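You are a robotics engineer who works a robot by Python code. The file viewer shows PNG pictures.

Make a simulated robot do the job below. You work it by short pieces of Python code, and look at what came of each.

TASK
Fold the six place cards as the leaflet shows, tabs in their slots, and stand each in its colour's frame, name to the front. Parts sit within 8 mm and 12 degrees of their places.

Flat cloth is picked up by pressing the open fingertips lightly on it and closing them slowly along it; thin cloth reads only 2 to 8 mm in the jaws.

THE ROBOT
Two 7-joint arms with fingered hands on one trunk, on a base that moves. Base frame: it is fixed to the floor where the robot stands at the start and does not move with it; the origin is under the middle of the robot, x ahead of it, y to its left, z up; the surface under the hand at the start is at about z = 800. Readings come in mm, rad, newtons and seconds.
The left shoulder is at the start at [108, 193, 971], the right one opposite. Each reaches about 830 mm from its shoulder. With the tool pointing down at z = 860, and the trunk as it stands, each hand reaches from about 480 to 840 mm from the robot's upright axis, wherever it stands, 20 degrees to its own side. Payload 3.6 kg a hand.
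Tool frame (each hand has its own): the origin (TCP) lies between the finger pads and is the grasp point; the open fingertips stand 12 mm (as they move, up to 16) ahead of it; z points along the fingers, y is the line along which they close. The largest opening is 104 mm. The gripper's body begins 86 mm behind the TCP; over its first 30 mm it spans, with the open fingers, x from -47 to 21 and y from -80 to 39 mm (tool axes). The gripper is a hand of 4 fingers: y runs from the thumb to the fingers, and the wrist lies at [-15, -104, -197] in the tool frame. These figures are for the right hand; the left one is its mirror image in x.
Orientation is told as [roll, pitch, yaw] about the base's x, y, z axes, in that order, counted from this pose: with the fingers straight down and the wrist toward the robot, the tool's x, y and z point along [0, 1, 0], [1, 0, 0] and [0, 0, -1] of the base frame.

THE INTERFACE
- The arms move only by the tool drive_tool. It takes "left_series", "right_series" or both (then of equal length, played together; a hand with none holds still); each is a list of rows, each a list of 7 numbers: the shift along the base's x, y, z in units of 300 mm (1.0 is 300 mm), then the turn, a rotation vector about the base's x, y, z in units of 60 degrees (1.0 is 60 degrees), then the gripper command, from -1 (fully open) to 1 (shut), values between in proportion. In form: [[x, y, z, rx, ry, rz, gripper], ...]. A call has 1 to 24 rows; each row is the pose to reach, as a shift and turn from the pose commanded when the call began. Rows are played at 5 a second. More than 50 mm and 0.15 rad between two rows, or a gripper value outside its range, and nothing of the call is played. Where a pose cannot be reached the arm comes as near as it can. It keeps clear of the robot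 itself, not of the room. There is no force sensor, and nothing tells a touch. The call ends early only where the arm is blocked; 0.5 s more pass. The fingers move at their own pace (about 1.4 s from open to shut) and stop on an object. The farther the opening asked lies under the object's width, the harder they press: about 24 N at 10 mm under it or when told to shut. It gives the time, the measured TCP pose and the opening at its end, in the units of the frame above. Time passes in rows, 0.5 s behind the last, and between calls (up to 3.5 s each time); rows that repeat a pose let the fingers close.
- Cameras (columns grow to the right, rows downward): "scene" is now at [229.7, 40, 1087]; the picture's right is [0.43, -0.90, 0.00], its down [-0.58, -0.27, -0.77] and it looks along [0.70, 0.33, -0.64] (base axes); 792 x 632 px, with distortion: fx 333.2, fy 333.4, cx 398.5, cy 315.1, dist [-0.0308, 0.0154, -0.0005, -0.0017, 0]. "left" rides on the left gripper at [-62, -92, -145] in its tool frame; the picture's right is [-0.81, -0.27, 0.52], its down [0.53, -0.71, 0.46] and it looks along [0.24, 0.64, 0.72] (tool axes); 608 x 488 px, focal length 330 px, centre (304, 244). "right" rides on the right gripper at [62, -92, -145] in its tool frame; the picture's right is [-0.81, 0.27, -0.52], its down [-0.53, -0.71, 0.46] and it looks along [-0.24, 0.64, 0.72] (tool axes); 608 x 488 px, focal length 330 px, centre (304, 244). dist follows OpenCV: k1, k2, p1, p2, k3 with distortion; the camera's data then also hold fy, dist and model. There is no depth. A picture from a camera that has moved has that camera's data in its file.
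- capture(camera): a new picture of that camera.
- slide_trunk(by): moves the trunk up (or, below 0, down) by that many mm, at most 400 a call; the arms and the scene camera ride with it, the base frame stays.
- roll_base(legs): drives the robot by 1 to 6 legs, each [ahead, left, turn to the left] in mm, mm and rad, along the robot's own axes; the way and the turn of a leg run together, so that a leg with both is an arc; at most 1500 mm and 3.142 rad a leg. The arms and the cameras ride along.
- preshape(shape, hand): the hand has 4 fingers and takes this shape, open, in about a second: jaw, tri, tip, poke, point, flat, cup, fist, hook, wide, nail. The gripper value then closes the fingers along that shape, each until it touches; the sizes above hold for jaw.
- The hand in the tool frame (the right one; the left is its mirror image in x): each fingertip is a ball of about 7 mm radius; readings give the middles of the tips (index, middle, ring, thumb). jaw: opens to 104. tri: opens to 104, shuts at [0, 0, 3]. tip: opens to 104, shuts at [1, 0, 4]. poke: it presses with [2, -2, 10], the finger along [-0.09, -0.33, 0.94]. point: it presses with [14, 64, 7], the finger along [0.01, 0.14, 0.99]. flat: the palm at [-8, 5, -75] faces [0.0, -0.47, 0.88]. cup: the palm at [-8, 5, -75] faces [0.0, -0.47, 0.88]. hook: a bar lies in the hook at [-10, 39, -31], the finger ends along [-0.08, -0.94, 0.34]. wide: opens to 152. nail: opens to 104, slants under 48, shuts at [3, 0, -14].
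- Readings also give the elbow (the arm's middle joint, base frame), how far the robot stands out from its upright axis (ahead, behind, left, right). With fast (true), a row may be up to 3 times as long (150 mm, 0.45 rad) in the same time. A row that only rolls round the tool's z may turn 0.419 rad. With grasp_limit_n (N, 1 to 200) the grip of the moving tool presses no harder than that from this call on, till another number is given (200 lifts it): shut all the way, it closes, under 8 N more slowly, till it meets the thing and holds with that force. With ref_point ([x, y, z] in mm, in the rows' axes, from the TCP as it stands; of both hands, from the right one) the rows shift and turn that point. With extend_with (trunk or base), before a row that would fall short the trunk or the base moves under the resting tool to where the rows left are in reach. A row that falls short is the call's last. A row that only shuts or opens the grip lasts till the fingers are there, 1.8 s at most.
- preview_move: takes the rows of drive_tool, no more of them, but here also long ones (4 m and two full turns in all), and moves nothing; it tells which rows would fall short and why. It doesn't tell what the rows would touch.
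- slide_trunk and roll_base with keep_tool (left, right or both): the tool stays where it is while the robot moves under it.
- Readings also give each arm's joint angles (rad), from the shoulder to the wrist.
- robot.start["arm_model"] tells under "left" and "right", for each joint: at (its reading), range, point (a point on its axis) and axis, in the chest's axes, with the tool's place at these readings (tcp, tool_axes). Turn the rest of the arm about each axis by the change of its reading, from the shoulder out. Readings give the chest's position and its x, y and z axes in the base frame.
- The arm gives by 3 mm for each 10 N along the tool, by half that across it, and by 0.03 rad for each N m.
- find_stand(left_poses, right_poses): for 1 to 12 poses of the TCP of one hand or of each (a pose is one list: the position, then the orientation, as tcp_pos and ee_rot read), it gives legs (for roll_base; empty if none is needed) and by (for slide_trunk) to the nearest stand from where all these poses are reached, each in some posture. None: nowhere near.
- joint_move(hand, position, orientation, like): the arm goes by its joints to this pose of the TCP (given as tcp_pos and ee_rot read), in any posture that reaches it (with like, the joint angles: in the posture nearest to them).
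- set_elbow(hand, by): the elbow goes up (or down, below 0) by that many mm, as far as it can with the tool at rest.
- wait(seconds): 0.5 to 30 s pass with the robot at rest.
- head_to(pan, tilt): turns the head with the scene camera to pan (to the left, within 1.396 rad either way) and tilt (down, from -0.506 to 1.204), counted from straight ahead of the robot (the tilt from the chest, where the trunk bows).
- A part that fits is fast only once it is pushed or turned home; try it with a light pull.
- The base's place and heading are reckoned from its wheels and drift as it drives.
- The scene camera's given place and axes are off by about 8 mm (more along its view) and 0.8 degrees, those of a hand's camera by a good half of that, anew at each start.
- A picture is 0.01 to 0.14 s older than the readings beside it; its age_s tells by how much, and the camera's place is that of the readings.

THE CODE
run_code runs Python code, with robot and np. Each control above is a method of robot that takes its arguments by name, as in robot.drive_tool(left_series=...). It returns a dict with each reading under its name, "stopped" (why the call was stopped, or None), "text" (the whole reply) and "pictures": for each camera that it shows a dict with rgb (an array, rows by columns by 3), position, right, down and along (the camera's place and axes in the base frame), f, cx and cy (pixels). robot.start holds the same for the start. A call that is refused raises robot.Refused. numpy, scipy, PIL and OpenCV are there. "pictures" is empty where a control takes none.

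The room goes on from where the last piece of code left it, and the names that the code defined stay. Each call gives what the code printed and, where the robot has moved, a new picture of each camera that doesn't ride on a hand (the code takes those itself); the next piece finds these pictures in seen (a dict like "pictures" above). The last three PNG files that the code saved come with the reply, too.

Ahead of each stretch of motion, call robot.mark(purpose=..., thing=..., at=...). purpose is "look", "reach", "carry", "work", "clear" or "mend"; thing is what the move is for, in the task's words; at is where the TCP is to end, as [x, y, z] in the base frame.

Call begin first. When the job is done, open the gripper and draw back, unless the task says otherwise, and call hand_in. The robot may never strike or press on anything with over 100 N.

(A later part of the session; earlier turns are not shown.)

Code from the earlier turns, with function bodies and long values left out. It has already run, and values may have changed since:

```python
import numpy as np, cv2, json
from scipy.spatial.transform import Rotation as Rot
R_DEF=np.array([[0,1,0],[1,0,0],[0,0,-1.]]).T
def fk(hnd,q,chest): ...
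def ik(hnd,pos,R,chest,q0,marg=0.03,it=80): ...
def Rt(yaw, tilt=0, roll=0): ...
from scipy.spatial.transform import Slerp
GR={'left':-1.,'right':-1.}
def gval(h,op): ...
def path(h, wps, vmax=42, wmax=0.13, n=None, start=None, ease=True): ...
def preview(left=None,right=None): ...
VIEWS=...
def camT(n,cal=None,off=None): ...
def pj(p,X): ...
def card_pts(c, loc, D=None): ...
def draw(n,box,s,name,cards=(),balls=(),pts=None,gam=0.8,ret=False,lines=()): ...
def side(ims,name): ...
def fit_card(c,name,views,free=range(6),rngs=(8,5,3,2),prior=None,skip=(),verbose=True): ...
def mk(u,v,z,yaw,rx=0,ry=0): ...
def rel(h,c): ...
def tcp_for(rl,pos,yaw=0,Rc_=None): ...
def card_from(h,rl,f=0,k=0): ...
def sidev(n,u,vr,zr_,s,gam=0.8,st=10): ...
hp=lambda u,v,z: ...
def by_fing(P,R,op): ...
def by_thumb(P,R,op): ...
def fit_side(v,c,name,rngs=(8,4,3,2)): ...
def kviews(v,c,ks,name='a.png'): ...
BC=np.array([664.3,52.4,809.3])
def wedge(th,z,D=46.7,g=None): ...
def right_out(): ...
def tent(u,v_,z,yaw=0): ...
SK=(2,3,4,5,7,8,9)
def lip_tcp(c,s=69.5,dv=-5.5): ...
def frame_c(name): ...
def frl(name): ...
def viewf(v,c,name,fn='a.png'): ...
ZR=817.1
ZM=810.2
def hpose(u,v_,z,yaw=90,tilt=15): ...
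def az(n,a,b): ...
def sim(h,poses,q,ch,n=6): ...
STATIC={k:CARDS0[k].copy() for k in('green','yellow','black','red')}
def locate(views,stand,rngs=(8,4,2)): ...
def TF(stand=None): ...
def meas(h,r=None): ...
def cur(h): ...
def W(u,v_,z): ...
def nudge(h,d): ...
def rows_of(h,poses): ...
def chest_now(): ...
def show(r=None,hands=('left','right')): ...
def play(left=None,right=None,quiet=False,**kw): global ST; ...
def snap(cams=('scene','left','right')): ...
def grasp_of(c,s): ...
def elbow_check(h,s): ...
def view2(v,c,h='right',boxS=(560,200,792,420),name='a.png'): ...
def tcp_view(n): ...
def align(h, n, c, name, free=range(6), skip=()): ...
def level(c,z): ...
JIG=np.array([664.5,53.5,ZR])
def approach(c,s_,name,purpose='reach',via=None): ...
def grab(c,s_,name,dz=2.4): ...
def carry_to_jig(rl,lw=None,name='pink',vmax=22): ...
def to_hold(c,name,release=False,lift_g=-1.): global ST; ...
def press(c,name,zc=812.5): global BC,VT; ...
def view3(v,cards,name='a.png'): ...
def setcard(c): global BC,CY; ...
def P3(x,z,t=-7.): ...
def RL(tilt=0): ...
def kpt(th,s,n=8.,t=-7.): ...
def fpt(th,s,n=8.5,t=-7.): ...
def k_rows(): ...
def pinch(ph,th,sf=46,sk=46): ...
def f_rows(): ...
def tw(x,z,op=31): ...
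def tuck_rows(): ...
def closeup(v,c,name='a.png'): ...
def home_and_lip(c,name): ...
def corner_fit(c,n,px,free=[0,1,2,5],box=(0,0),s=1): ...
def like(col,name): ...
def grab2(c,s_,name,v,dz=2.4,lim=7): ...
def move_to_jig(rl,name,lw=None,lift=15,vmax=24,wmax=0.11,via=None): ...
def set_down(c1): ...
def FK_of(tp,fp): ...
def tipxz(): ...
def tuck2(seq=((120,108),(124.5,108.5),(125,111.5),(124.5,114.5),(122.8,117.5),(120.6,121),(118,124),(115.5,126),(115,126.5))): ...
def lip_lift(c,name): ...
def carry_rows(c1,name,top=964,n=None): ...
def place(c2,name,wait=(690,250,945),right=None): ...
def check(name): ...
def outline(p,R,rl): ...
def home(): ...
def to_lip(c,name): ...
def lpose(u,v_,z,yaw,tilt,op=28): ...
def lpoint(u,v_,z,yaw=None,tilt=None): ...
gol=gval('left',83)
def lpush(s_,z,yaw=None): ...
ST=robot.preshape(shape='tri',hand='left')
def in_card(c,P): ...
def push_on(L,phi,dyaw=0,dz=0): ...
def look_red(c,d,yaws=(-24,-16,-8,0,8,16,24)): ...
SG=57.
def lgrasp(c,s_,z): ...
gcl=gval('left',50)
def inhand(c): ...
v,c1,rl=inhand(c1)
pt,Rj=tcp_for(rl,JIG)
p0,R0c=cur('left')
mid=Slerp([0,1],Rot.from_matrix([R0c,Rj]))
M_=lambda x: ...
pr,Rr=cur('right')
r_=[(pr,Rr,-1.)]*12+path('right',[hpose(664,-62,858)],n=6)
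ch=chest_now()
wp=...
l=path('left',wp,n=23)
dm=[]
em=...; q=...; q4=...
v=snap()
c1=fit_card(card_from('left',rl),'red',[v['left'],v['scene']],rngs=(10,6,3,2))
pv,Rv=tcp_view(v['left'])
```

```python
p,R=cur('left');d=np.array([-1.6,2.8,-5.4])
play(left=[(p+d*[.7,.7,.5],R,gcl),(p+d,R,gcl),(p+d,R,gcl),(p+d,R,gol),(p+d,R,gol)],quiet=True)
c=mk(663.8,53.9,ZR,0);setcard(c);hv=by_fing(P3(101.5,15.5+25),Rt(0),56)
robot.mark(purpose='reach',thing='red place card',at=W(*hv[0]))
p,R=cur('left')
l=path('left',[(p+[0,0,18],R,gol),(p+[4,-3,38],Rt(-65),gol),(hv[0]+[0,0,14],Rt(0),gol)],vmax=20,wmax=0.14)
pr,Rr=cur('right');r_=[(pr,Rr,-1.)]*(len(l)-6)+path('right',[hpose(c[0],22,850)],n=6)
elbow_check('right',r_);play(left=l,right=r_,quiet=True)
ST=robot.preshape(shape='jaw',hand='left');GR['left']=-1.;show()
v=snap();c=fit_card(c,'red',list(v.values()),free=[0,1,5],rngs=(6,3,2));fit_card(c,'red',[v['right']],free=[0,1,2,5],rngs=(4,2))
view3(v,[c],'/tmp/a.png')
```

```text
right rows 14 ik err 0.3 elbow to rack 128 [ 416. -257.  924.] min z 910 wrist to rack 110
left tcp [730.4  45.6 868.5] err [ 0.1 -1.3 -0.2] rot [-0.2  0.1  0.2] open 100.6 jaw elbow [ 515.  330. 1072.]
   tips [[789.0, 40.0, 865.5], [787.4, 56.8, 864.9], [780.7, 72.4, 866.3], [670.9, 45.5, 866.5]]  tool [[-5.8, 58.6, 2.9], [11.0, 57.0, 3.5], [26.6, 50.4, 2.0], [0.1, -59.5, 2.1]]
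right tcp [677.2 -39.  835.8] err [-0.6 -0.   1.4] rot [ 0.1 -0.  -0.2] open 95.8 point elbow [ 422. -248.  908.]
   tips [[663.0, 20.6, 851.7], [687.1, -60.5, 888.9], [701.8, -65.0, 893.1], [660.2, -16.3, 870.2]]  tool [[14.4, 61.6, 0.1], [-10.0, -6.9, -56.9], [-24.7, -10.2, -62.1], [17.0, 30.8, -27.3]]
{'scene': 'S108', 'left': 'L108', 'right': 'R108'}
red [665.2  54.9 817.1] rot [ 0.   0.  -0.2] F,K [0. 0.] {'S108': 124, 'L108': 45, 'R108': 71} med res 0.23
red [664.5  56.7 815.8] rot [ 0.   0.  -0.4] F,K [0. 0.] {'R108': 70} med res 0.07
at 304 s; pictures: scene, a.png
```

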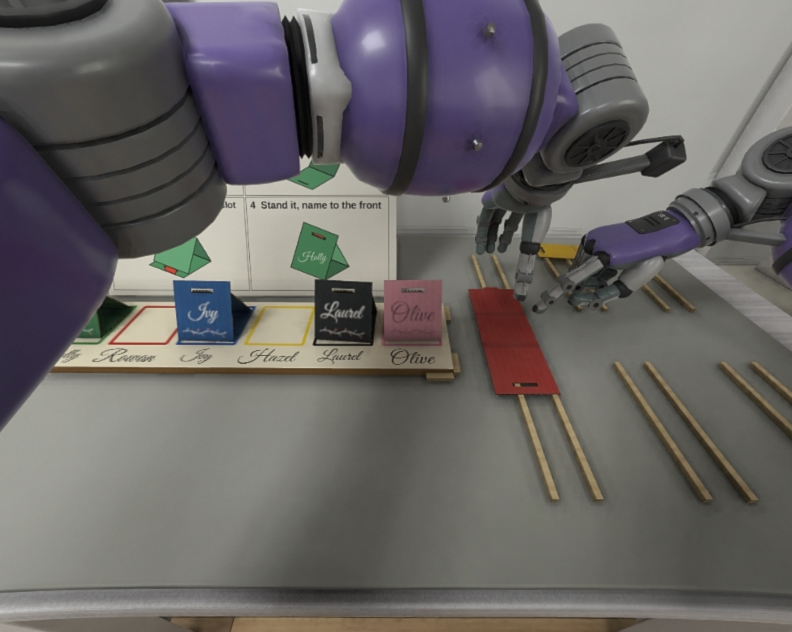

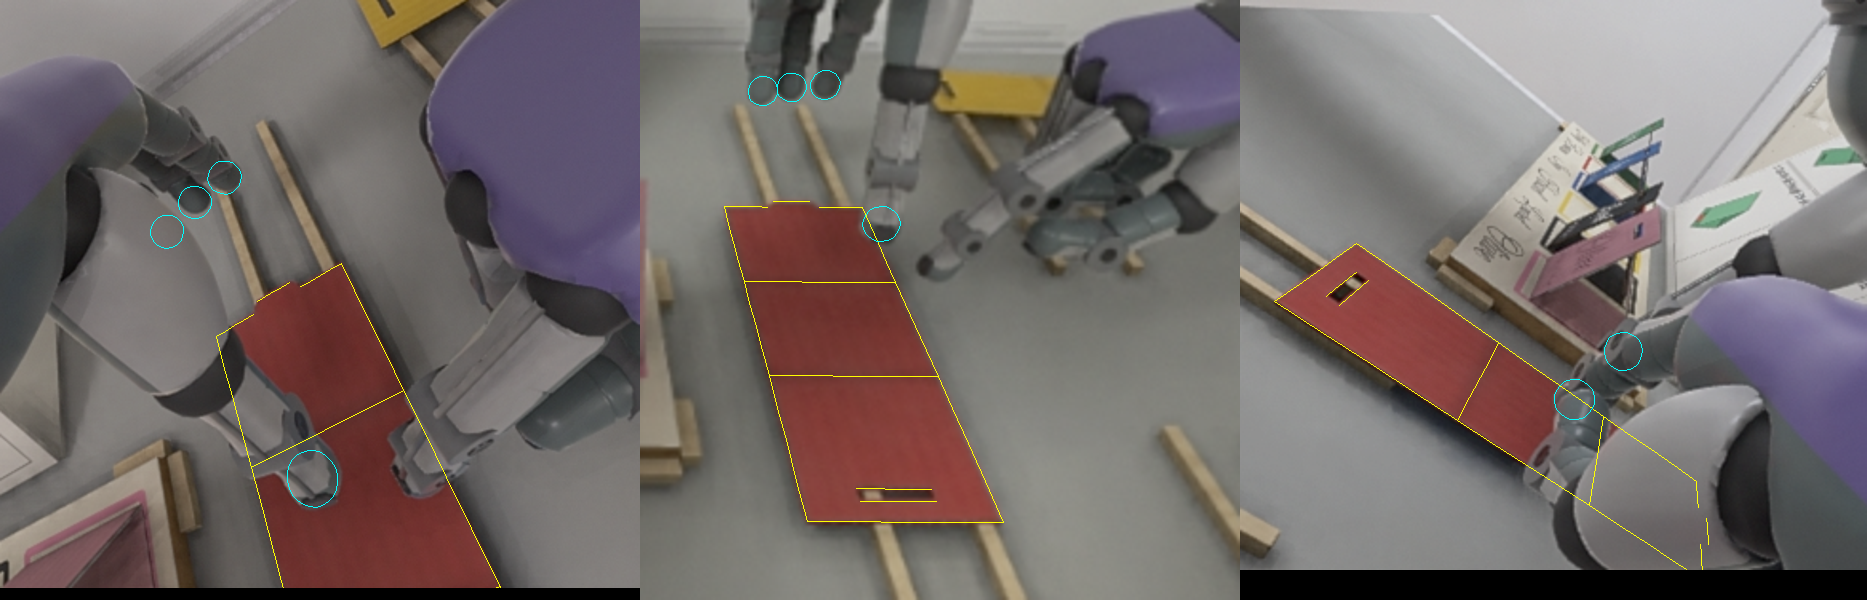

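```python
c[0]=664.9;setcard(c);vh=29.6;zc=812.0
robot.mark(purpose='work',thing='red place card',at=W(*hpose(c[0],vh,816)[0]))
s=path('right',[hpose(c[0],vh-2,838),hpose(c[0],vh,828)],vmax=14,ease=False)+[hpose(c[0],vh,z) for z in (824,821,818,815,zc,zc,zc)]
hv=by_fing(P3(101.5,15.5+25),Rt(0),56)
l=path('left',[(hv[0]+[0,0,12],hv[1],hv[2]),hv],n=len(s))
play(right=s,left=l)
v=snap();c=np.r_[c[0],c[1],ZM,0,0,c[5],np.radians(15),np.radians(24)]
c=fit_card(c,'red',list(v.values()),free=[0,1,2,5,6,7],rngs=(8,4,3,2))
view3(v,[c],'/tmp/a.png')
```

```text
left tcp [730.2  44.4 852.9] err [-1.1 -3.2 -1.8] rot [-0.2  0.1  0.2] open 58.0 jaw elbow [ 525.  331. 1044.]
   tips [[764.6, 38.2, 848.8], [765.9, 55.5, 848.5], [765.8, 70.8, 853.1], [693.7, 44.4, 849.6]]  tool [[-6.3, 34.4, 4.1], [11.0, 35.7, 4.3], [26.3, 35.7, -0.4], [0.1, -36.5, 3.4]]
right tcp [678.7 -30.4 797.3] err [-0.2  0.9  0.9] rot [ 0.7  0.2 -0.3] open 0.0 point elbow [ 417. -245.  895.]
   tips [[665.4, 31.5, 816.2], [688.8, -52.5, 850.2], [703.4, -57.1, 854.3], [661.9, -8.1, 832.0]]  tool [[13.6, 64.6, -1.4], [-10.0, -6.9, -56.9], [-24.7, -10.2, -62.1], [17.0, 30.8, -27.3]]
{'scene': 'S109', 'left': 'L109', 'right': 'R109'}
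red [664.6  56.6 809.6] rot [0.  0.  0.3] F,K [16.1 25.2] {'S109': 111, 'L109': 44, 'R109': 71} med res 0.16
at 307 s; pictures: scene, a.png
```

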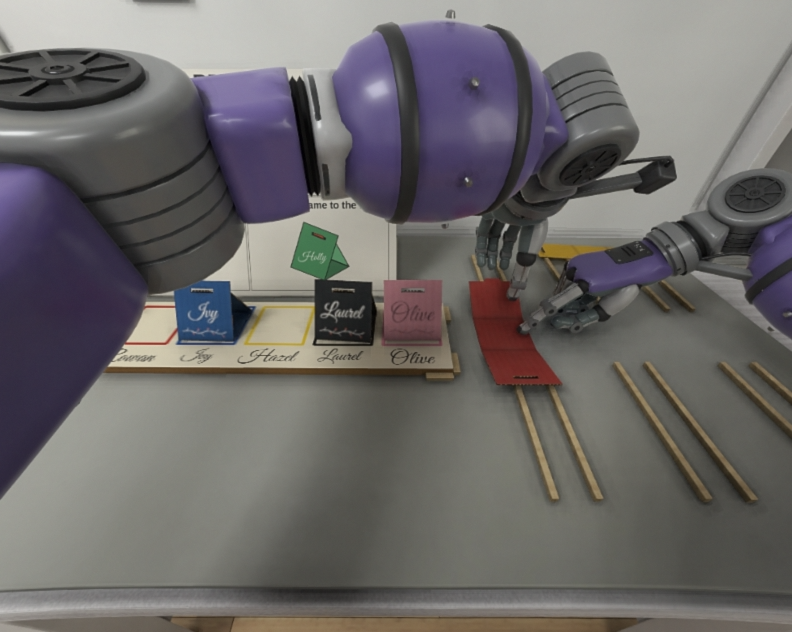

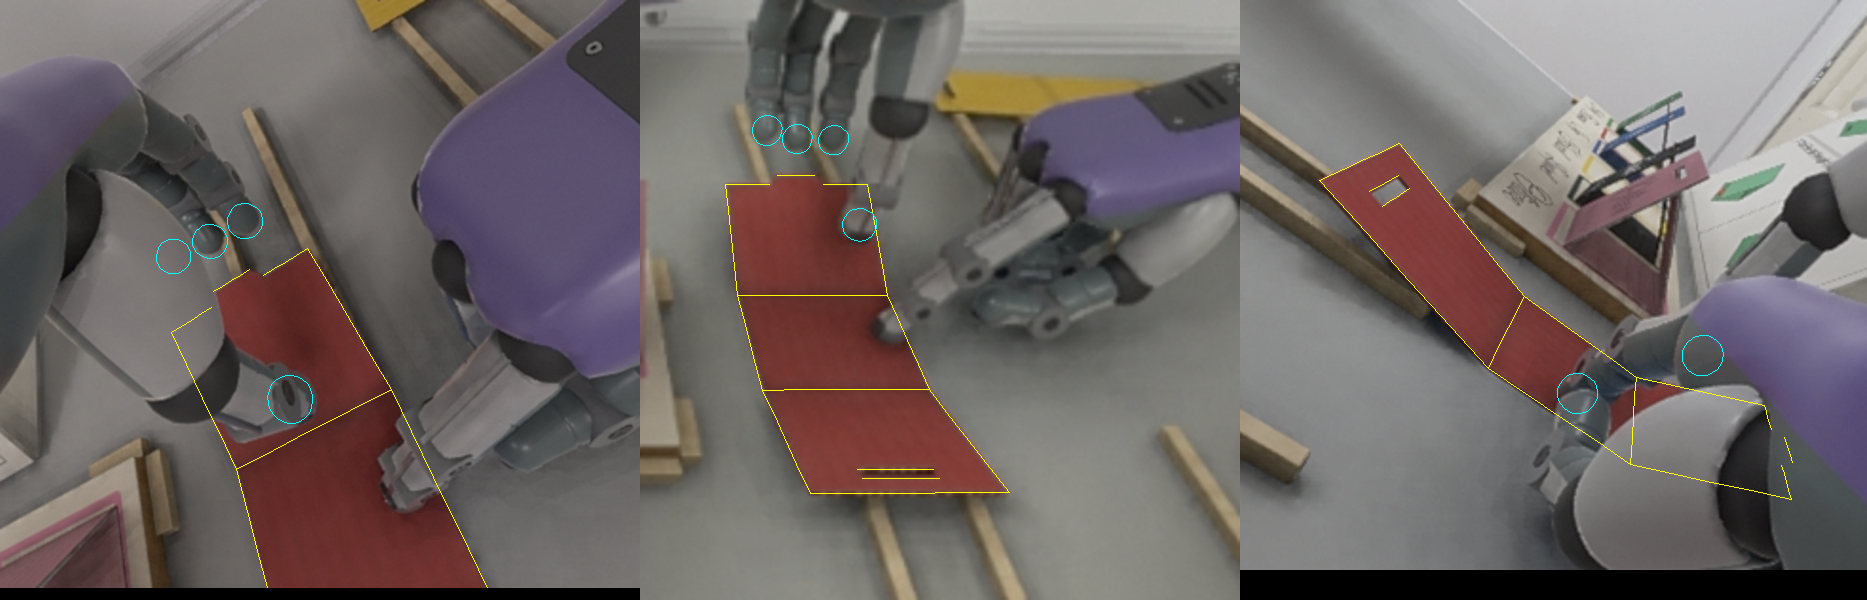

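```python
cl=fit_card(c,'red',[v['left']],free=[0,1,2],rngs=(3,2));print(tcp_view(v['left'])[0]+c[:3]-cl[:3]-cur('left')[0])
setcard(c);s=k_rows()
robot.mark(purpose='work',thing='red place card',at=W(*s[-1][0]))
play(left=s)
v=snap();c[7]=np.radians(60)
c=fit_card(c,'red',list(v.values()),free=[0,1,2,5,6,7],rngs=(10,6,3,2))
view3(v,[c],'/tmp/a.png')
```

```text
red [663.6  56.4 809.9] rot [0.  0.  0.3] F,K [16.1 25.2] {'L109': 44} med res 0.16
[ 0.744 -2.005 -0.758]
left tcp [662.4  50.1 887.4] err [ 1.   0.5 -1.9] rot [-0.1  0.1 -0.2] open 56.3 jaw elbow [ 518.  353. 1074.]
   tips [[698.2, 43.4, 888.3], [697.4, 61.1, 888.1], [696.9, 77.1, 891.9], [628.3, 49.3, 879.2]]  tool [[-6.8, 35.5, 4.0], [10.9, 34.8, 4.1], [26.9, 34.8, 0.2], [-0.6, -34.9, 3.4]]
{'scene': 'S110', 'left': 'L110', 'right': 'R110'}
red [665.7  56.6 809.2] rot [0.  0.  0.2] F,K [15.7 61.9] {'S110': 119, 'L110': 66, 'R110': 68} med res 0.36
at 312 s; pictures: scene, a.png
```

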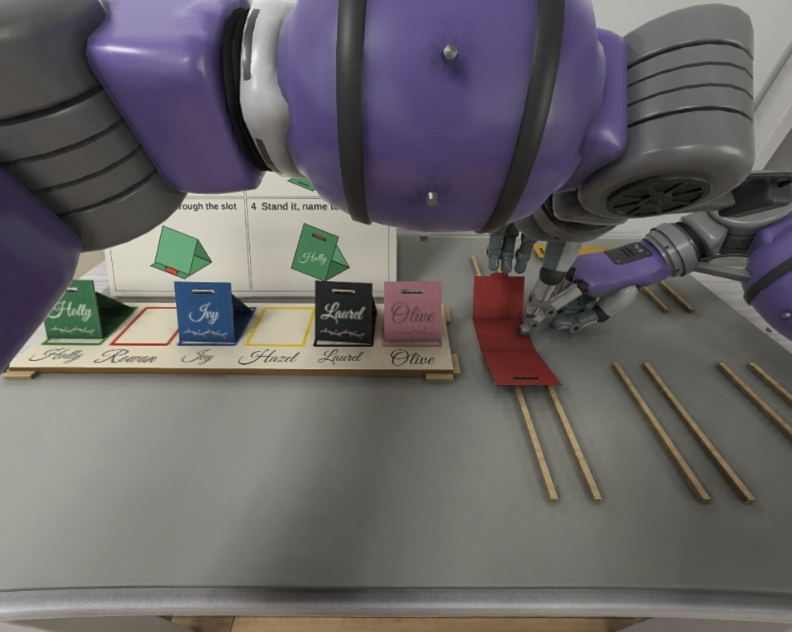

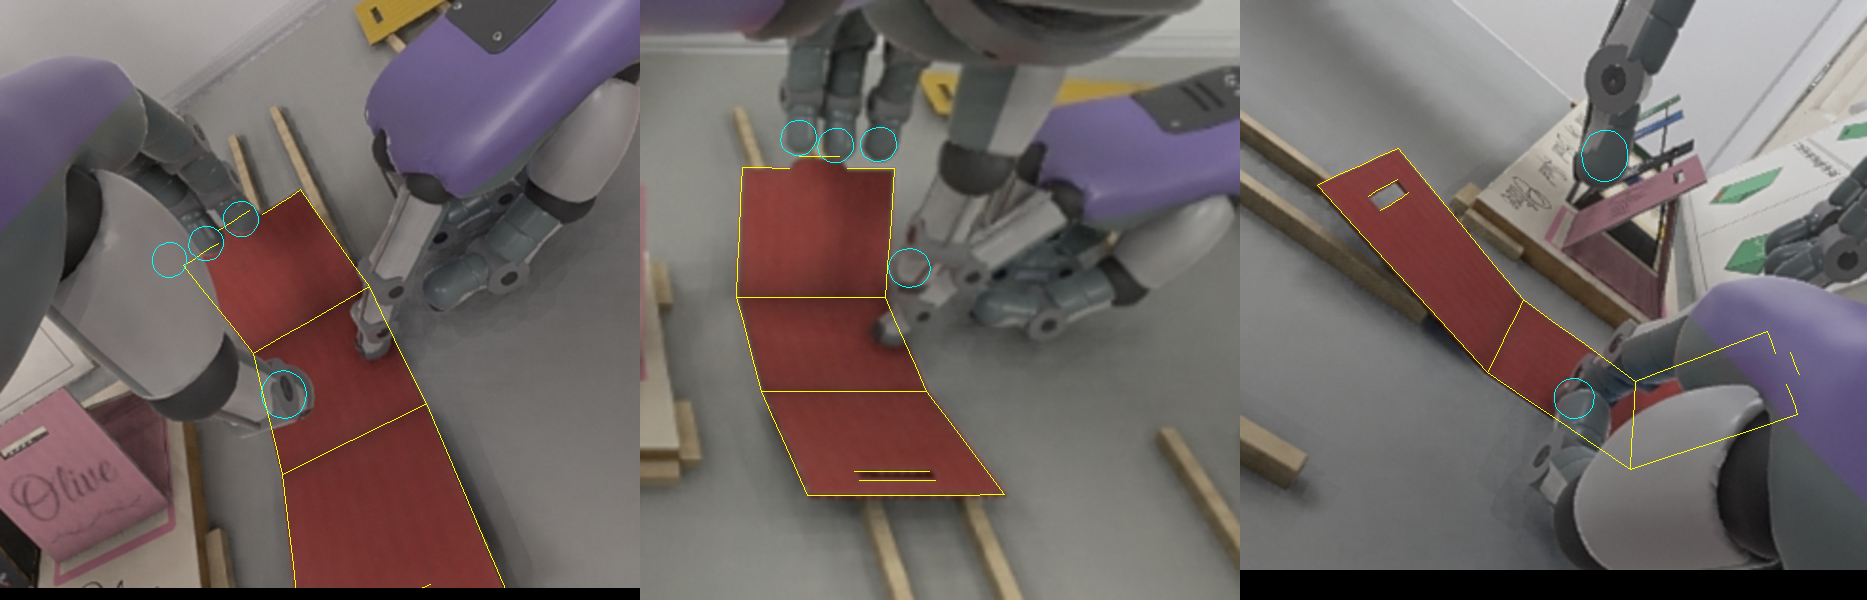

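```python
c[0]=665.1;setcard(c);sa,sb=f_rows()
robot.mark(purpose='work',thing='red place card',at=W(*sb[-1][0]))
play(left=sa,quiet=True)
v=snap();c[6]=np.radians(90)
c=fit_card(c,'red',list(v.values()),free=[0,1,2,5,6,7],rngs=(10,6,3,2))
assert abs(np.degrees(c[6])-91)<6 and np.hypot(*(c[:2]-BC[:2]))<2.5
play(left=sb+[tw(-2,47,24)]+[tw(-1.5,46,23)]*9+[tw(-1.5,46,32)]*3,grasp_limit_n=6)
v=snap();c[6]=np.radians(112);c[7]=np.radians(113)
c=fit_card(c,'red',list(v.values()),free=[0,1,5,6],rngs=(10,6,3,2),skip=SK)
s=tuck2();view3(v,[c],'/tmp/a.png')
```

```text
{'scene': 'S111', 'left': 'L111', 'right': 'R111'}
red [664.4  56.3 809.4] rot [0.  0.  0.5] F,K [91.5 58.9] {'S111': 82, 'L111': 62, 'R111': 28} med res 0.38
left tcp [662.   48.1 855.5] err [-1.7 -1.5 -0.7] rot [ 0.1  0.1 -0.1] open 30.4 jaw elbow [ 525.  351. 1042.]
   tips [[686.1, 42.2, 851.5], [685.5, 58.1, 850.7], [685.3, 75.7, 855.6], [638.2, 48.2, 853.2]]  tool [[-6.0, 24.1, 3.9], [9.9, 23.6, 4.8], [27.5, 23.4, -0.1], [0.1, -23.8, 2.3]]
{'scene': 'S112', 'left': 'L112', 'right': 'R112'}
red [664.4  56.7 809.4] rot [0.  0.  1.2] F,K [107.6 113. ] {'S112': 29, 'L112': 18, 'R112': 39} med res 0.45
now F,K [104.7 113.8] [-27.  43.] [20.7 40.9]
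[-0.2 -8.4] [ -1.  -11.8] [ -0.  -13.6] [  1.1 -14.8] [  2.4 -15.4] [  3.9 -16. ] [  5.3 -16.4] [  6.5 -16.4] [  6.7 -16.4]
at 322 s; pictures: scene, a.png
```

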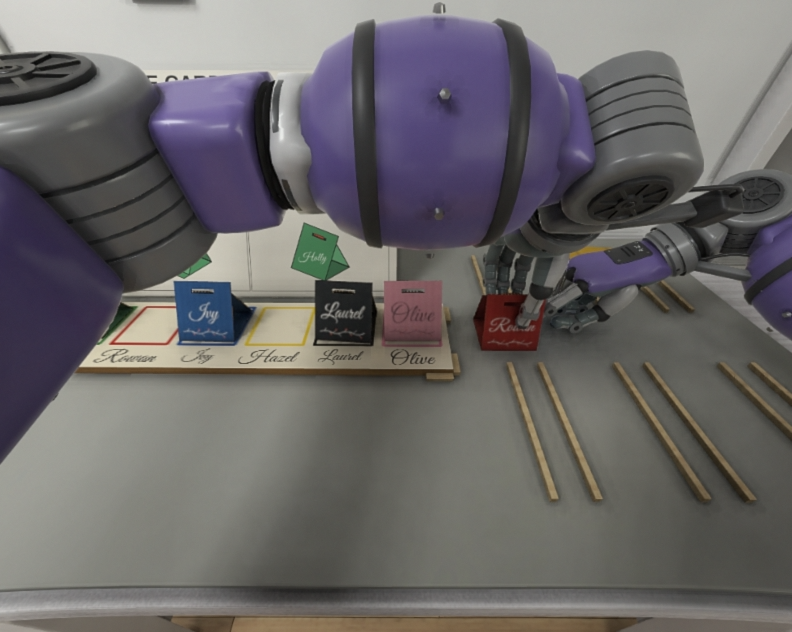

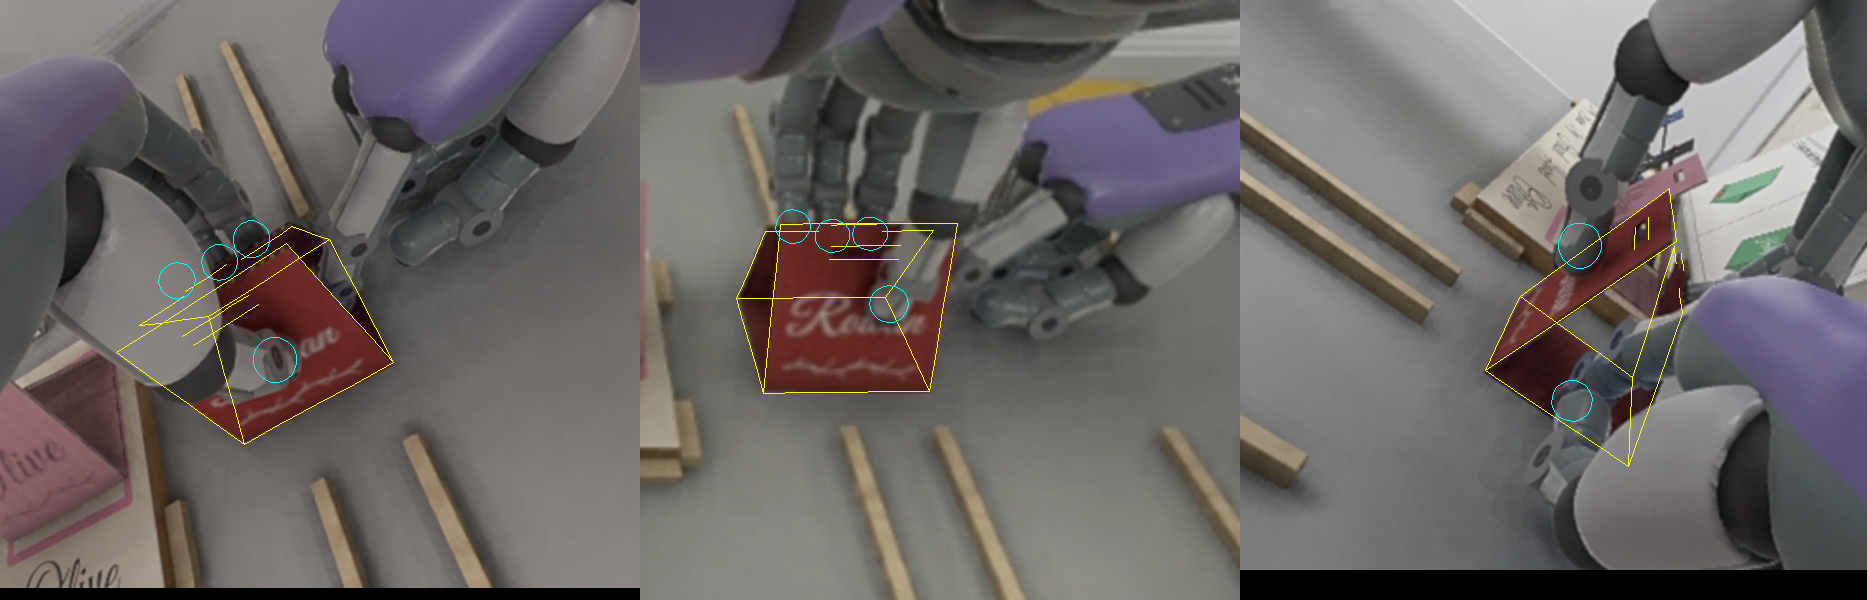

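```python
c[0]=664.6;setcard(c)
play(left=tuck_rows())
print(FK_of(*tipxz()))
v=snap();c[6]=np.radians(119);c[7]=np.radians(122)
c=fit_card(c,'red',list(v.values()),free=[0,1,5,6],rngs=(8,4,3,2),skip=SK)
closeup(v,c,'/tmp/a.png')
```

```text
left tcp [667.6  49.8 839.5] err [-2.6  0.1 -0.2] rot [ 0.1  0.3 -0.2] open 34.5 jaw elbow [ 529.  352. 1040.]
   tips [[690.5, 43.6, 835.1], [690.6, 61.3, 836.4], [690.9, 77.4, 839.5], [640.8, 49.6, 836.3]]  tool [[-6.3, 22.9, 4.3], [11.4, 23.1, 3.0], [27.5, 23.4, -0.1], [-0.2, -26.7, 3.3]]
(np.float64(120.49879998413519), np.float64(117.24374511091867))
{'scene': 'S113', 'left': 'L113', 'right': 'R113'}
red [664.9  55.6 809.4] rot [0.  0.  0.5] F,K [116.2 122. ] {'S113': 28, 'L113': 21, 'R113': 34} med res 0.57
at 325 s; pictures: scene, a.png
```

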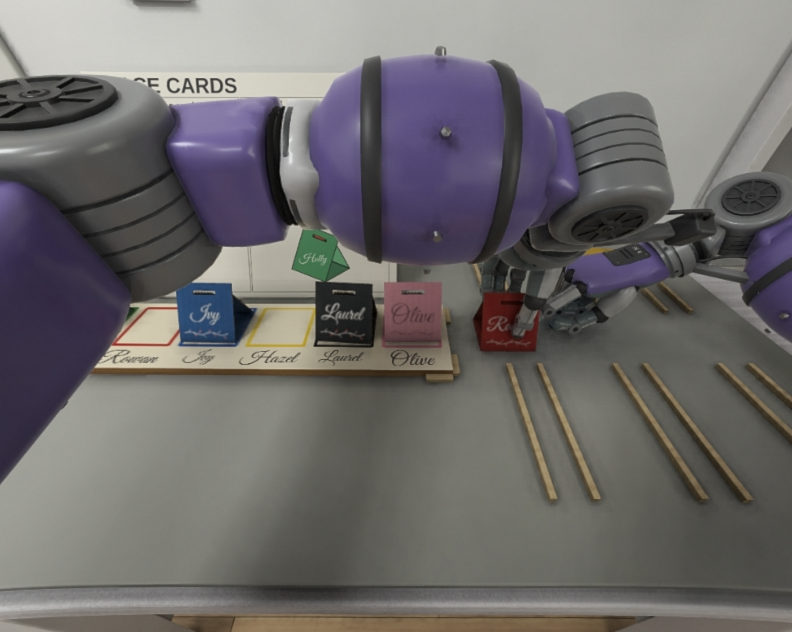

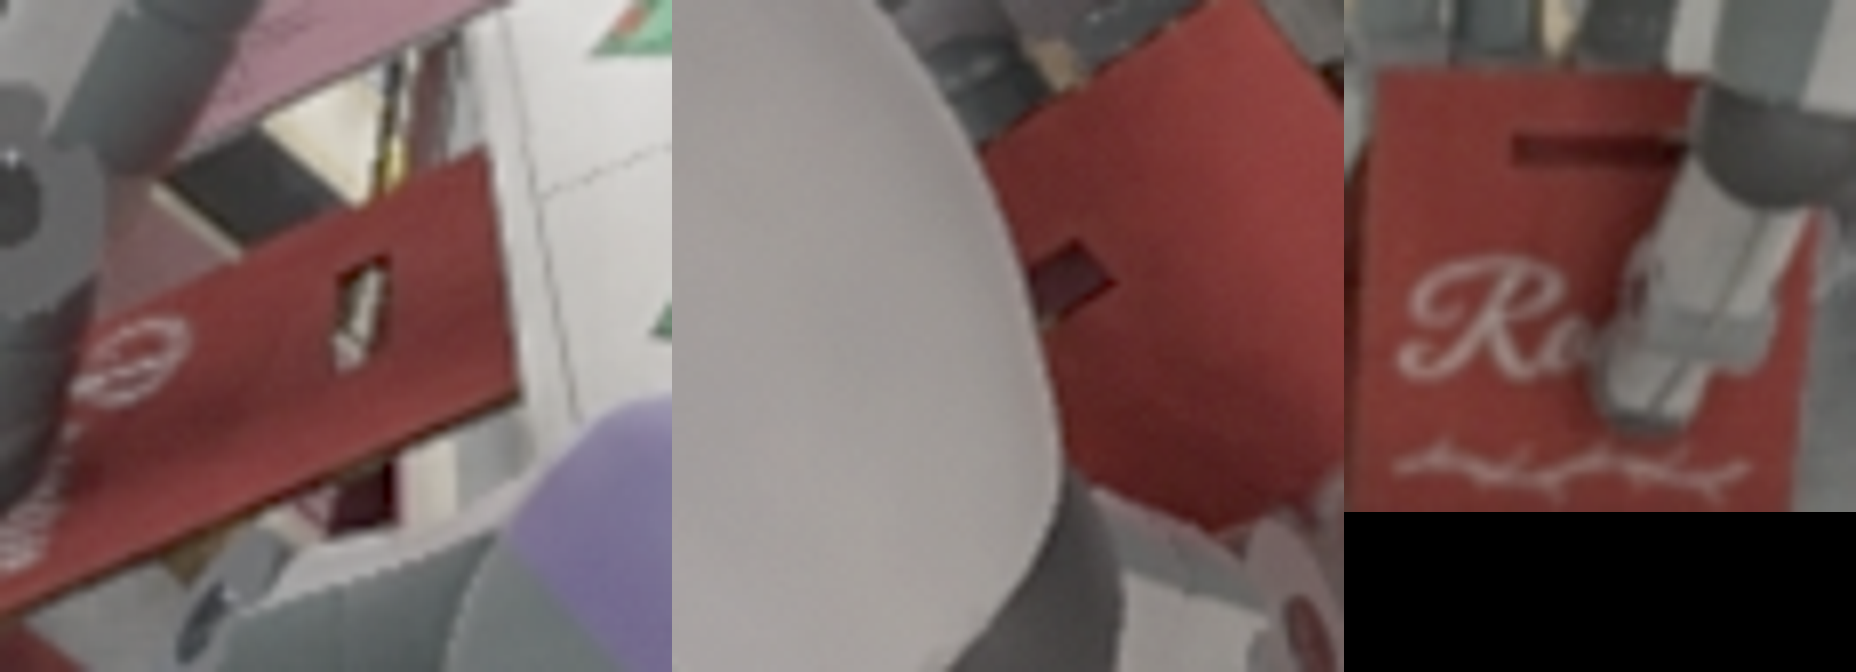

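```python
for n_,i_ in (('L113',-1),('L112',None)):
    cc=c.copy()
    if n_=='L112': cc[6]=np.radians(107.6)
    cl=fit_card(cc,'red',[n_],free=[0,1,2],rngs=(4,2),skip=SK);pv,Rv=tcp_view(n_);ft=np.array(VIEWS[n_]['r']['left_fingertips'])
    for c_ in (cl,cc):
        T_=in_card(c_,pv+ft@Rv.T);print(n_,T_.round(1).tolist(),np.round(FK_of(T_[3][[0,2]],T_[:2].mean(0)[[0,2]]),1))
for n_,Fp in (('L68',118.3),('L84',119),('L67',114.5),('L83',115)):
    cc=tent(663.6,55,ZM,0);pv,Rv=tcp_view(n_);ft=np.array(VIEWS[n_]['r']['left_fingertips']);T_=in_card(cc,pv+ft@Rv.T);print(n_,Fp,np.round(FK_of(T_[3][[0,2]],T_[:2].mean(0)[[0,2]]),1),T_[[1,3]].round(1).tolist())
kviews(v,c,(114,117,120),'/tmp/a.png')
```

```text
red [665.   55.4 808.9] rot [0.  0.  0.5] F,K [116.2 122. ] {'L113': 21} med res 0.21
L113 [[26.8, -13.5, 25.6], [27.2, 4.2, 26.9], [27.6, 20.3, 30.0], [-22.7, -7.0, 26.9]] [121.9 114.1]
L113 [[27.0, -13.7, 25.1], [27.4, 4.0, 26.4], [27.8, 20.1, 29.5], [-22.5, -7.2, 26.3]] [122.8 114.2]
red [664.4  56.7 809.7] rot [0.  0.  0.5] F,K [107.6 122. ] {'L112': 18} med res 0.18
L112 [[22.4, -13.2, 42.1], [22.0, 2.7, 41.2], [21.9, 20.3, 46.2], [-25.5, -6.8, 43.8]] [106.4 111.5]
L112 [[22.0, -12.0, 42.4], [21.5, 3.9, 41.5], [21.5, 21.4, 46.5], [-25.9, -5.7, 44.1]] [105.7 111.9]
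L68 118.3 [125.2 119.5] [[22.2, 4.4, 30.3], [-17.5, -6.2, 31.6]]
L84 119 [122.6 120.1] [[22.7, 3.0, 31.3], [-19.1, -8.0, 31.9]]
L67 114.5 [115.2 112.9] [[20.3, 3.8, 42.5], [-17.3, -8.5, 45.8]]
L83 115 [113.9 112. ] [[21.2, 1.7, 44.7], [-18.6, -7.4, 45.4]]
at 325 s; pictures: none, as the robot has not moved
```

```python
p,R=cur('left');g22=gval('left',22)
play(left=[(p,R,g22)]*5,grasp_limit_n=6)
print(FK_of(*tipxz()))
v=snap();c[6]=np.radians(118)
c=fit_card(c,'red',list(v.values()),free=[0,1,5,6],rngs=(8,4,3,2),skip=SK)
closeup(v,c,'/tmp/a.png')
```

```text
left tcp [668.   49.9 839.7] err [-2.2  0.2 -0. ] rot [ 0.1  0.2 -0.2] open 30.8 jaw elbow [ 529.  352. 1040.]
   tips [[685.9, 44.0, 836.1], [688.3, 60.8, 838.2], [684.7, 76.2, 839.7], [641.3, 49.6, 836.5]]  tool [[-5.9, 17.9, 3.5], [10.9, 20.3, 1.5], [26.3, 16.8, 0.0], [-0.2, -26.7, 3.3]]
(np.float64(121.1294224564528), np.float64(122.40796165108296))
{'scene': 'S114', 'left': 'L114', 'right': 'R114'}
red [665.2  55.8 809.4] rot [0.  0.  0.7] F,K [116.1 122. ] {'S114': 31, 'L114': 21, 'R114': 37} med res 0.47
at 326 s; pictures: scene, a.png
```

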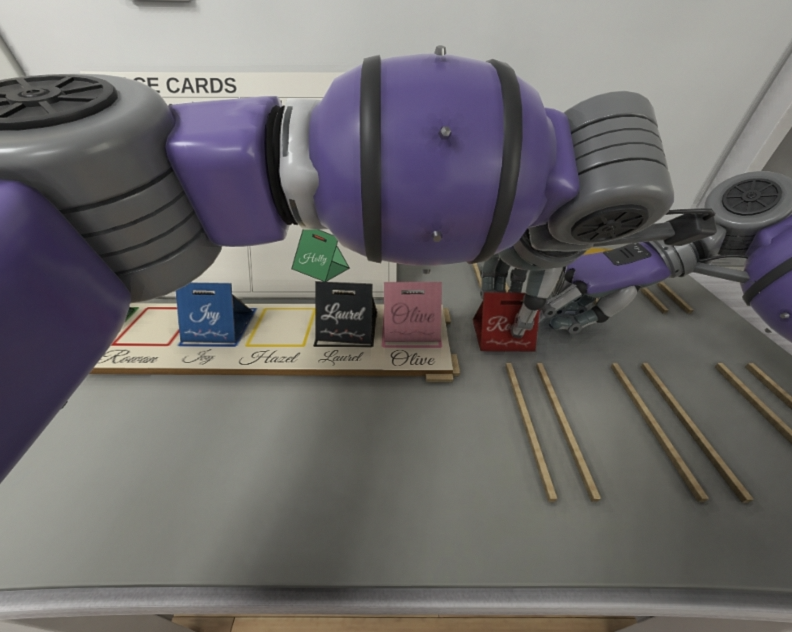

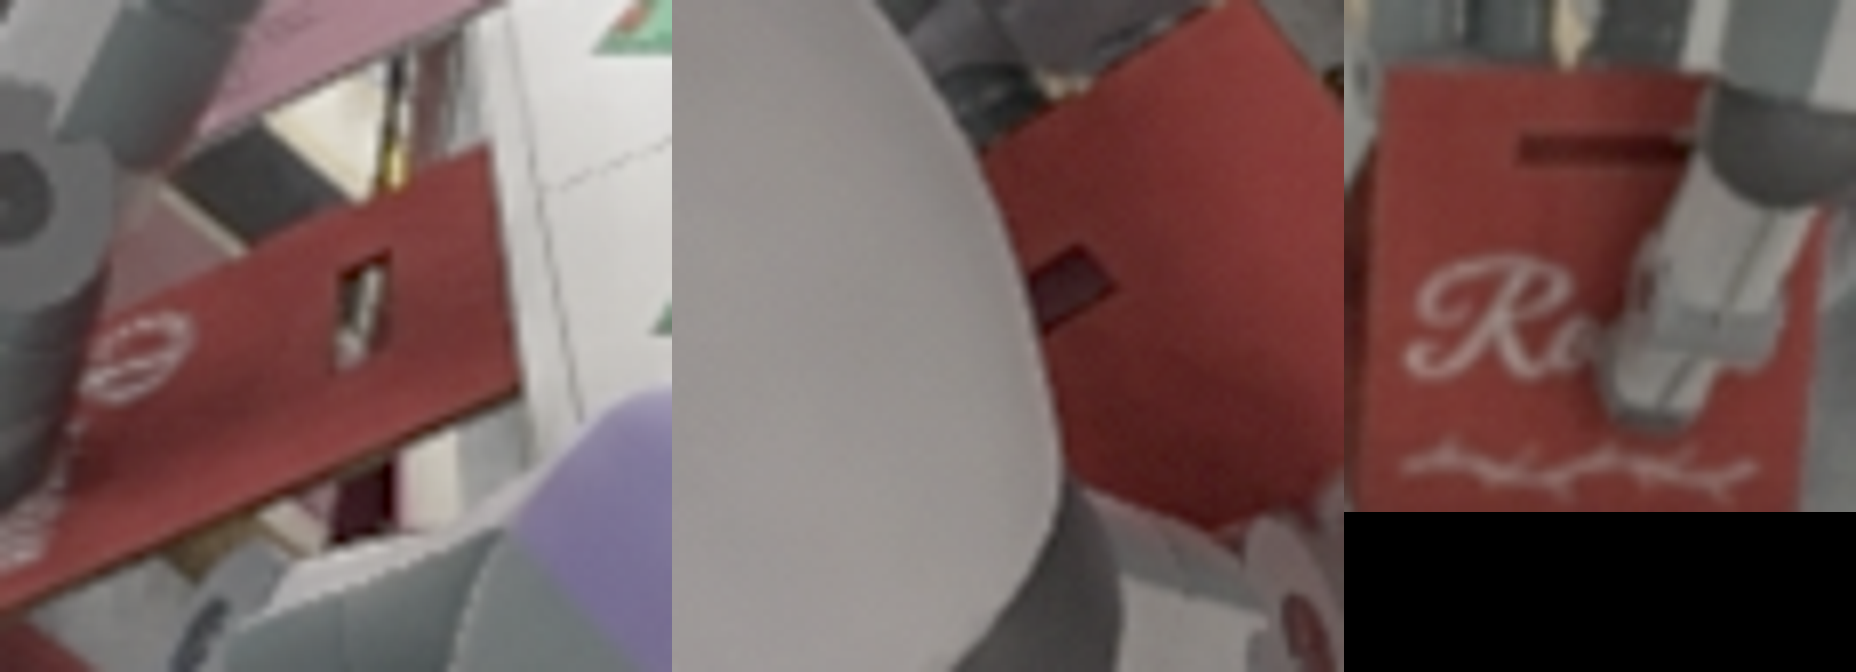

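```python
ims=[]
for n_,cc in (('R113',c),('R114',c),('R83',tent(663.3,55,ZM,0)),('R85',tent(663.3,55,ZM,0))):
    cc=cc.copy();cc[7]=np.radians(120)
    q_=pj(camT(n_),card_pts(cc,[[88,-34]]))[0].astype(int)
    ims.append(draw(n_,(q_[0]-26,q_[1]-45,q_[0]+26,q_[1]+45),9,None,[],[],gam=0.55,ret=True,lines=[card_pts(np.r_[cc[:7],np.radians(k)],[[70,-34],[88.5,-34],[88.5,-20]]) for k in (114,120,126)]))
side(ims,'/tmp/a.png')
```

```text
at 326 s; pictures: a.png
```

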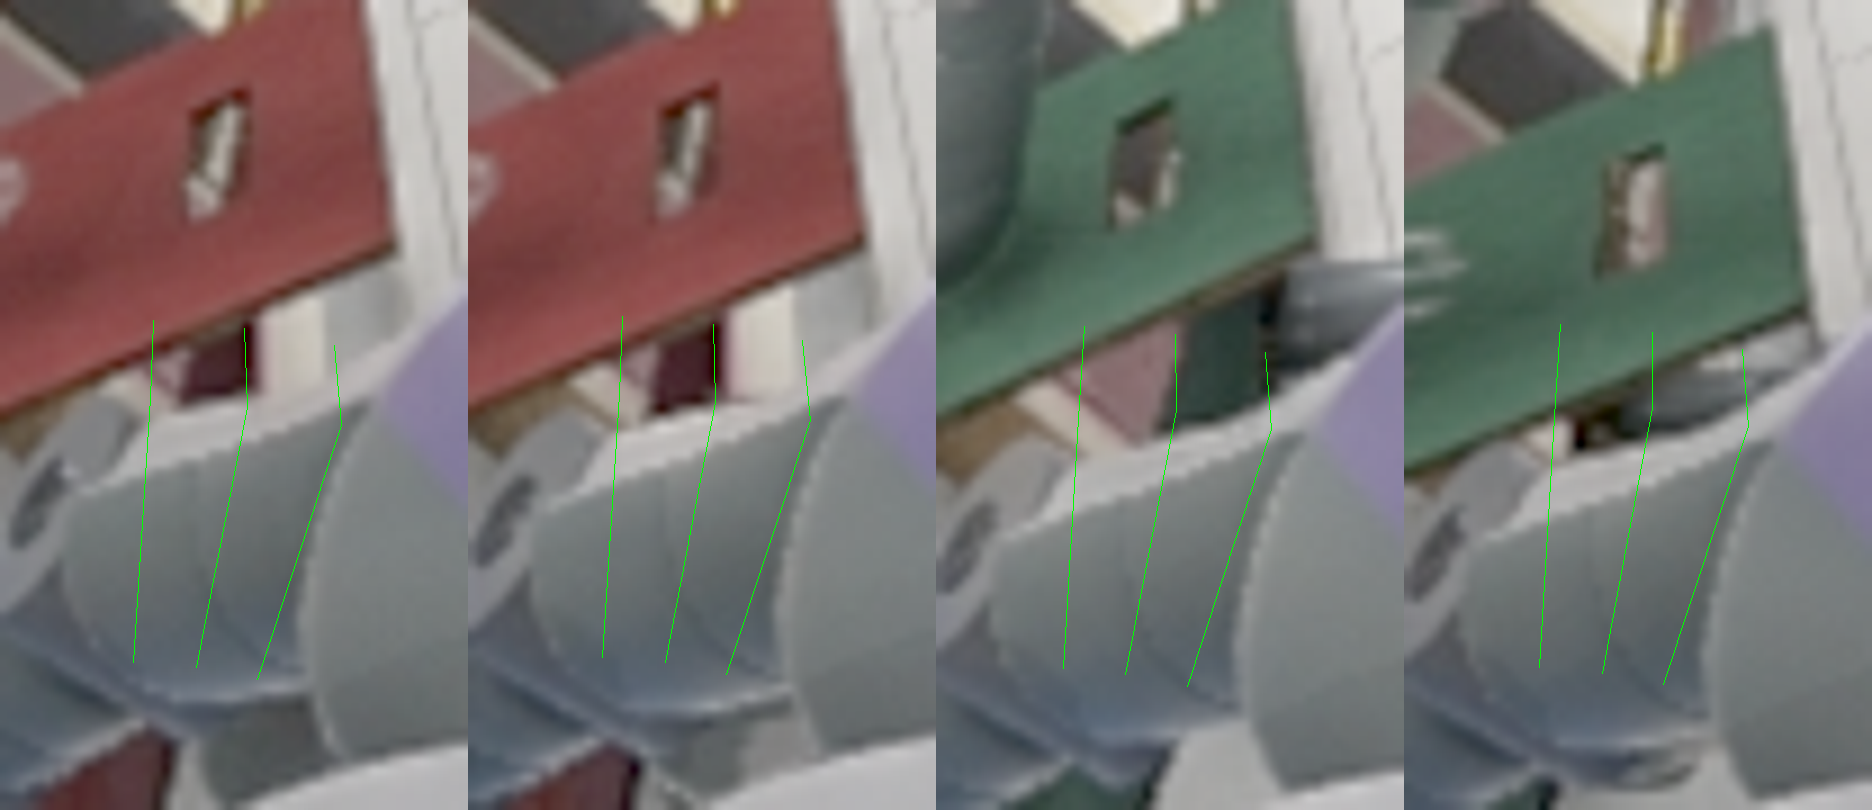

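```python
p,R=cur('left')
play(left=[(p+[x,0,z],R,g22) for x,z in ((-2,0),(-4,-0.3),(-4.3,-0.5))])
print(FK_of(*tipxz()))
def kside(n_,cc):
    cc=cc.copy();cc[7]=np.radians(120);q_=pj(camT(n_),card_pts(cc,[[88,-34]]))[0].astype(int)
    return draw(n_,(q_[0]-30,q_[1]-50,q_[0]+30,q_[1]+25),9,None,[],[],gam=0.55,ret=True,lines=[card_pts(np.r_[cc[:7],np.radians(k)],[[78,-34],[88.5,-34],[88.5,-20]]) for k in (114,120,126)])
def slotview(v,c):
    q_=pj(camT(v['left']),card_pts(c,[[-88,-5]]))[0].astype(int);q2=pj(camT(v['scene']),card_pts(c,[[-88,0]]))[0].astype(int)
    side([kside(v['right'],c),draw(v['left'],(q_[0]-48,q_[1]-48,q_[0]+48,q_[1]+48),7,None,[],[],gam=0.65,ret=True),draw(v['scene'],(q2[0]-32,q2[1]-20,q2[0]+32,q2[1]+44),8,None,[],[],gam=0.65,ret=True)],'/tmp/a.png')
v=snap();c=fit_card(c,'red',list(v.values()),free=[0,1,5,6],rngs=(8,4,3,2),skip=SK);slotview(v,c)
```

```text
left tcp [666.5  49.8 840.6] err [0.7 0.1 1.4] rot [ 0.1 -0.1 -0.1] open 28.9 jaw elbow [ 528.  355. 1035.]
   tips [[685.9, 44.2, 836.2], [687.0, 61.1, 836.9], [683.3, 76.1, 840.7], [642.4, 49.3, 837.5]]  tool [[-5.6, 19.3, 4.4], [11.3, 20.5, 3.7], [26.3, 16.8, 0.0], [-0.4, -24.1, 3.1]]
(np.float64(122.16831637714506), np.float64(124.18497800139748))
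{'scene': 'S115', 'left': 'L115', 'right': 'R115'}
red [664.4  56.7 809.4] rot [0.  0.  0.9] F,K [119.2 122. ] {'S115': 31, 'L115': 22, 'R115': 37} med res 0.40
at 327 s; pictures: scene, a.png
```

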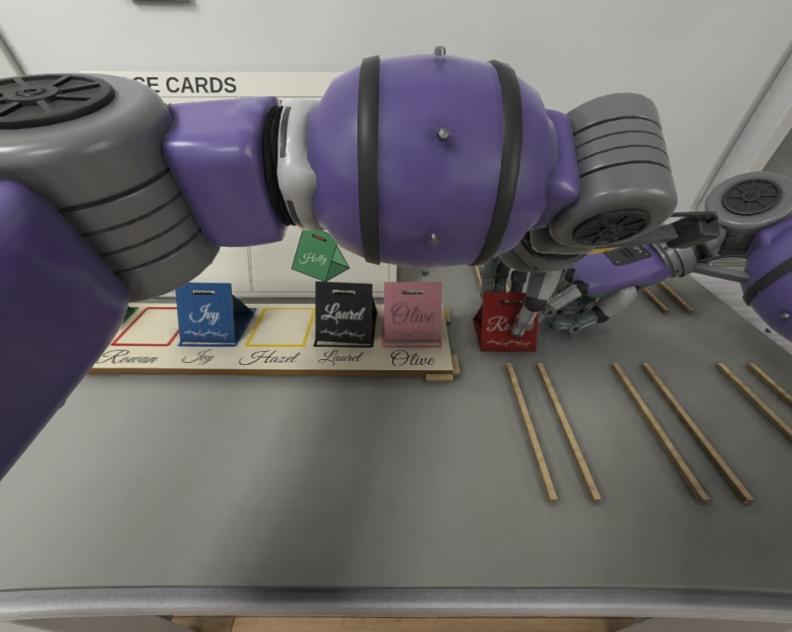

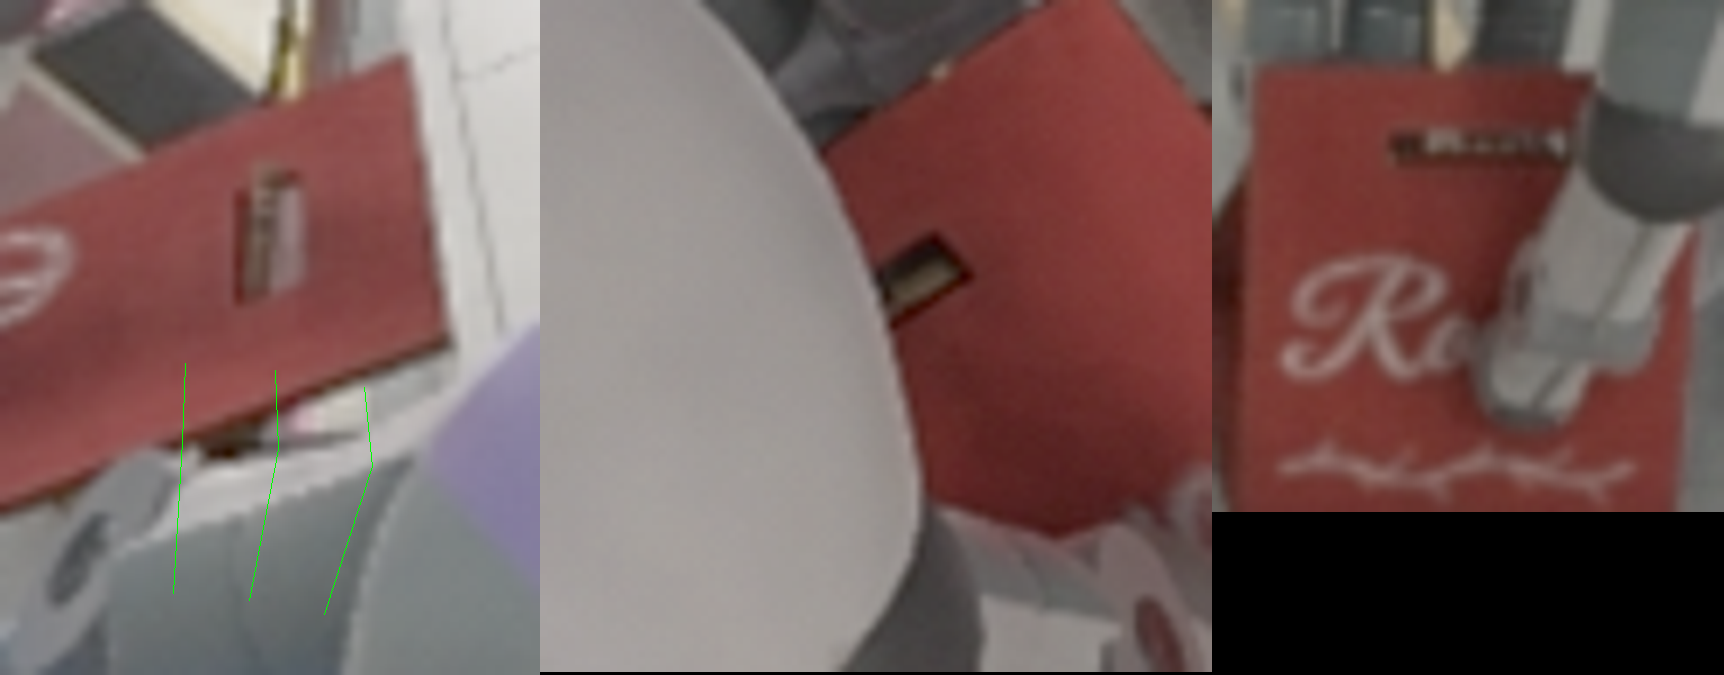

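```python
p,R=cur('left')
play(left=[(p+[2,0,0],R,gval('left',12))]*3,grasp_limit_n=6,quiet=True)
c[:2]=664.6,56.5;setcard(c)
v,c=to_lip(c,'red')
print(lip_tcp(c)[0],cur('left')[0])
closeup(v,c,'/tmp/a.png')
```

```text
left rows 8 ik err 0.1 elbow to rack 688 [ 521.  303. 1035.] min z 1035 wrist to rack 448
right rows 7 ik err 0.2 elbow to rack 130 [ 415. -255.  916.] min z 896 wrist to rack 142
left tcp [670.2  49.1 871.5] err [ 0.8 -1.9  1.1] rot [-0.2  0.2 -0. ] open 40.3 jaw elbow [ 520.  303. 1039.]
   tips [[691.7, 43.2, 854.2], [691.4, 60.7, 854.7], [693.9, 77.7, 857.5], [644.1, 49.5, 883.7]]  tool [[-6.2, 27.2, 4.2], [11.3, 26.9, 3.7], [28.2, 27.9, -0.1], [0.7, -28.7, 2.6]]
right tcp [679.9 -89.5 828. ] err [ 1.   1.9 -1.4] rot [ 0.1 -0.  -0.2] open 95.9 point elbow [ 416. -254.  911.]
   tips [[666.5, -29.7, 844.4], [689.8, -111.0, 881.1], [704.5, -115.5, 885.3], [662.9, -66.8, 862.4]]  tool [[13.6, 61.9, -0.3], [-10.0, -6.9, -56.9], [-24.7, -10.2, -62.1], [17.0, 30.8, -27.3]]
{'scene': 'S116', 'left': 'L116', 'right': 'R116'}
red [664.2  56.5 810.2] rot [0.  0.  0.5] F,K [119.8 122. ] {'S116': 38, 'L116': 4, 'R116': 37} med res 0.18
[669.188  51.079 870.269] [669.349  51.078 870.444]
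at 330 s; pictures: scene, a.png
```

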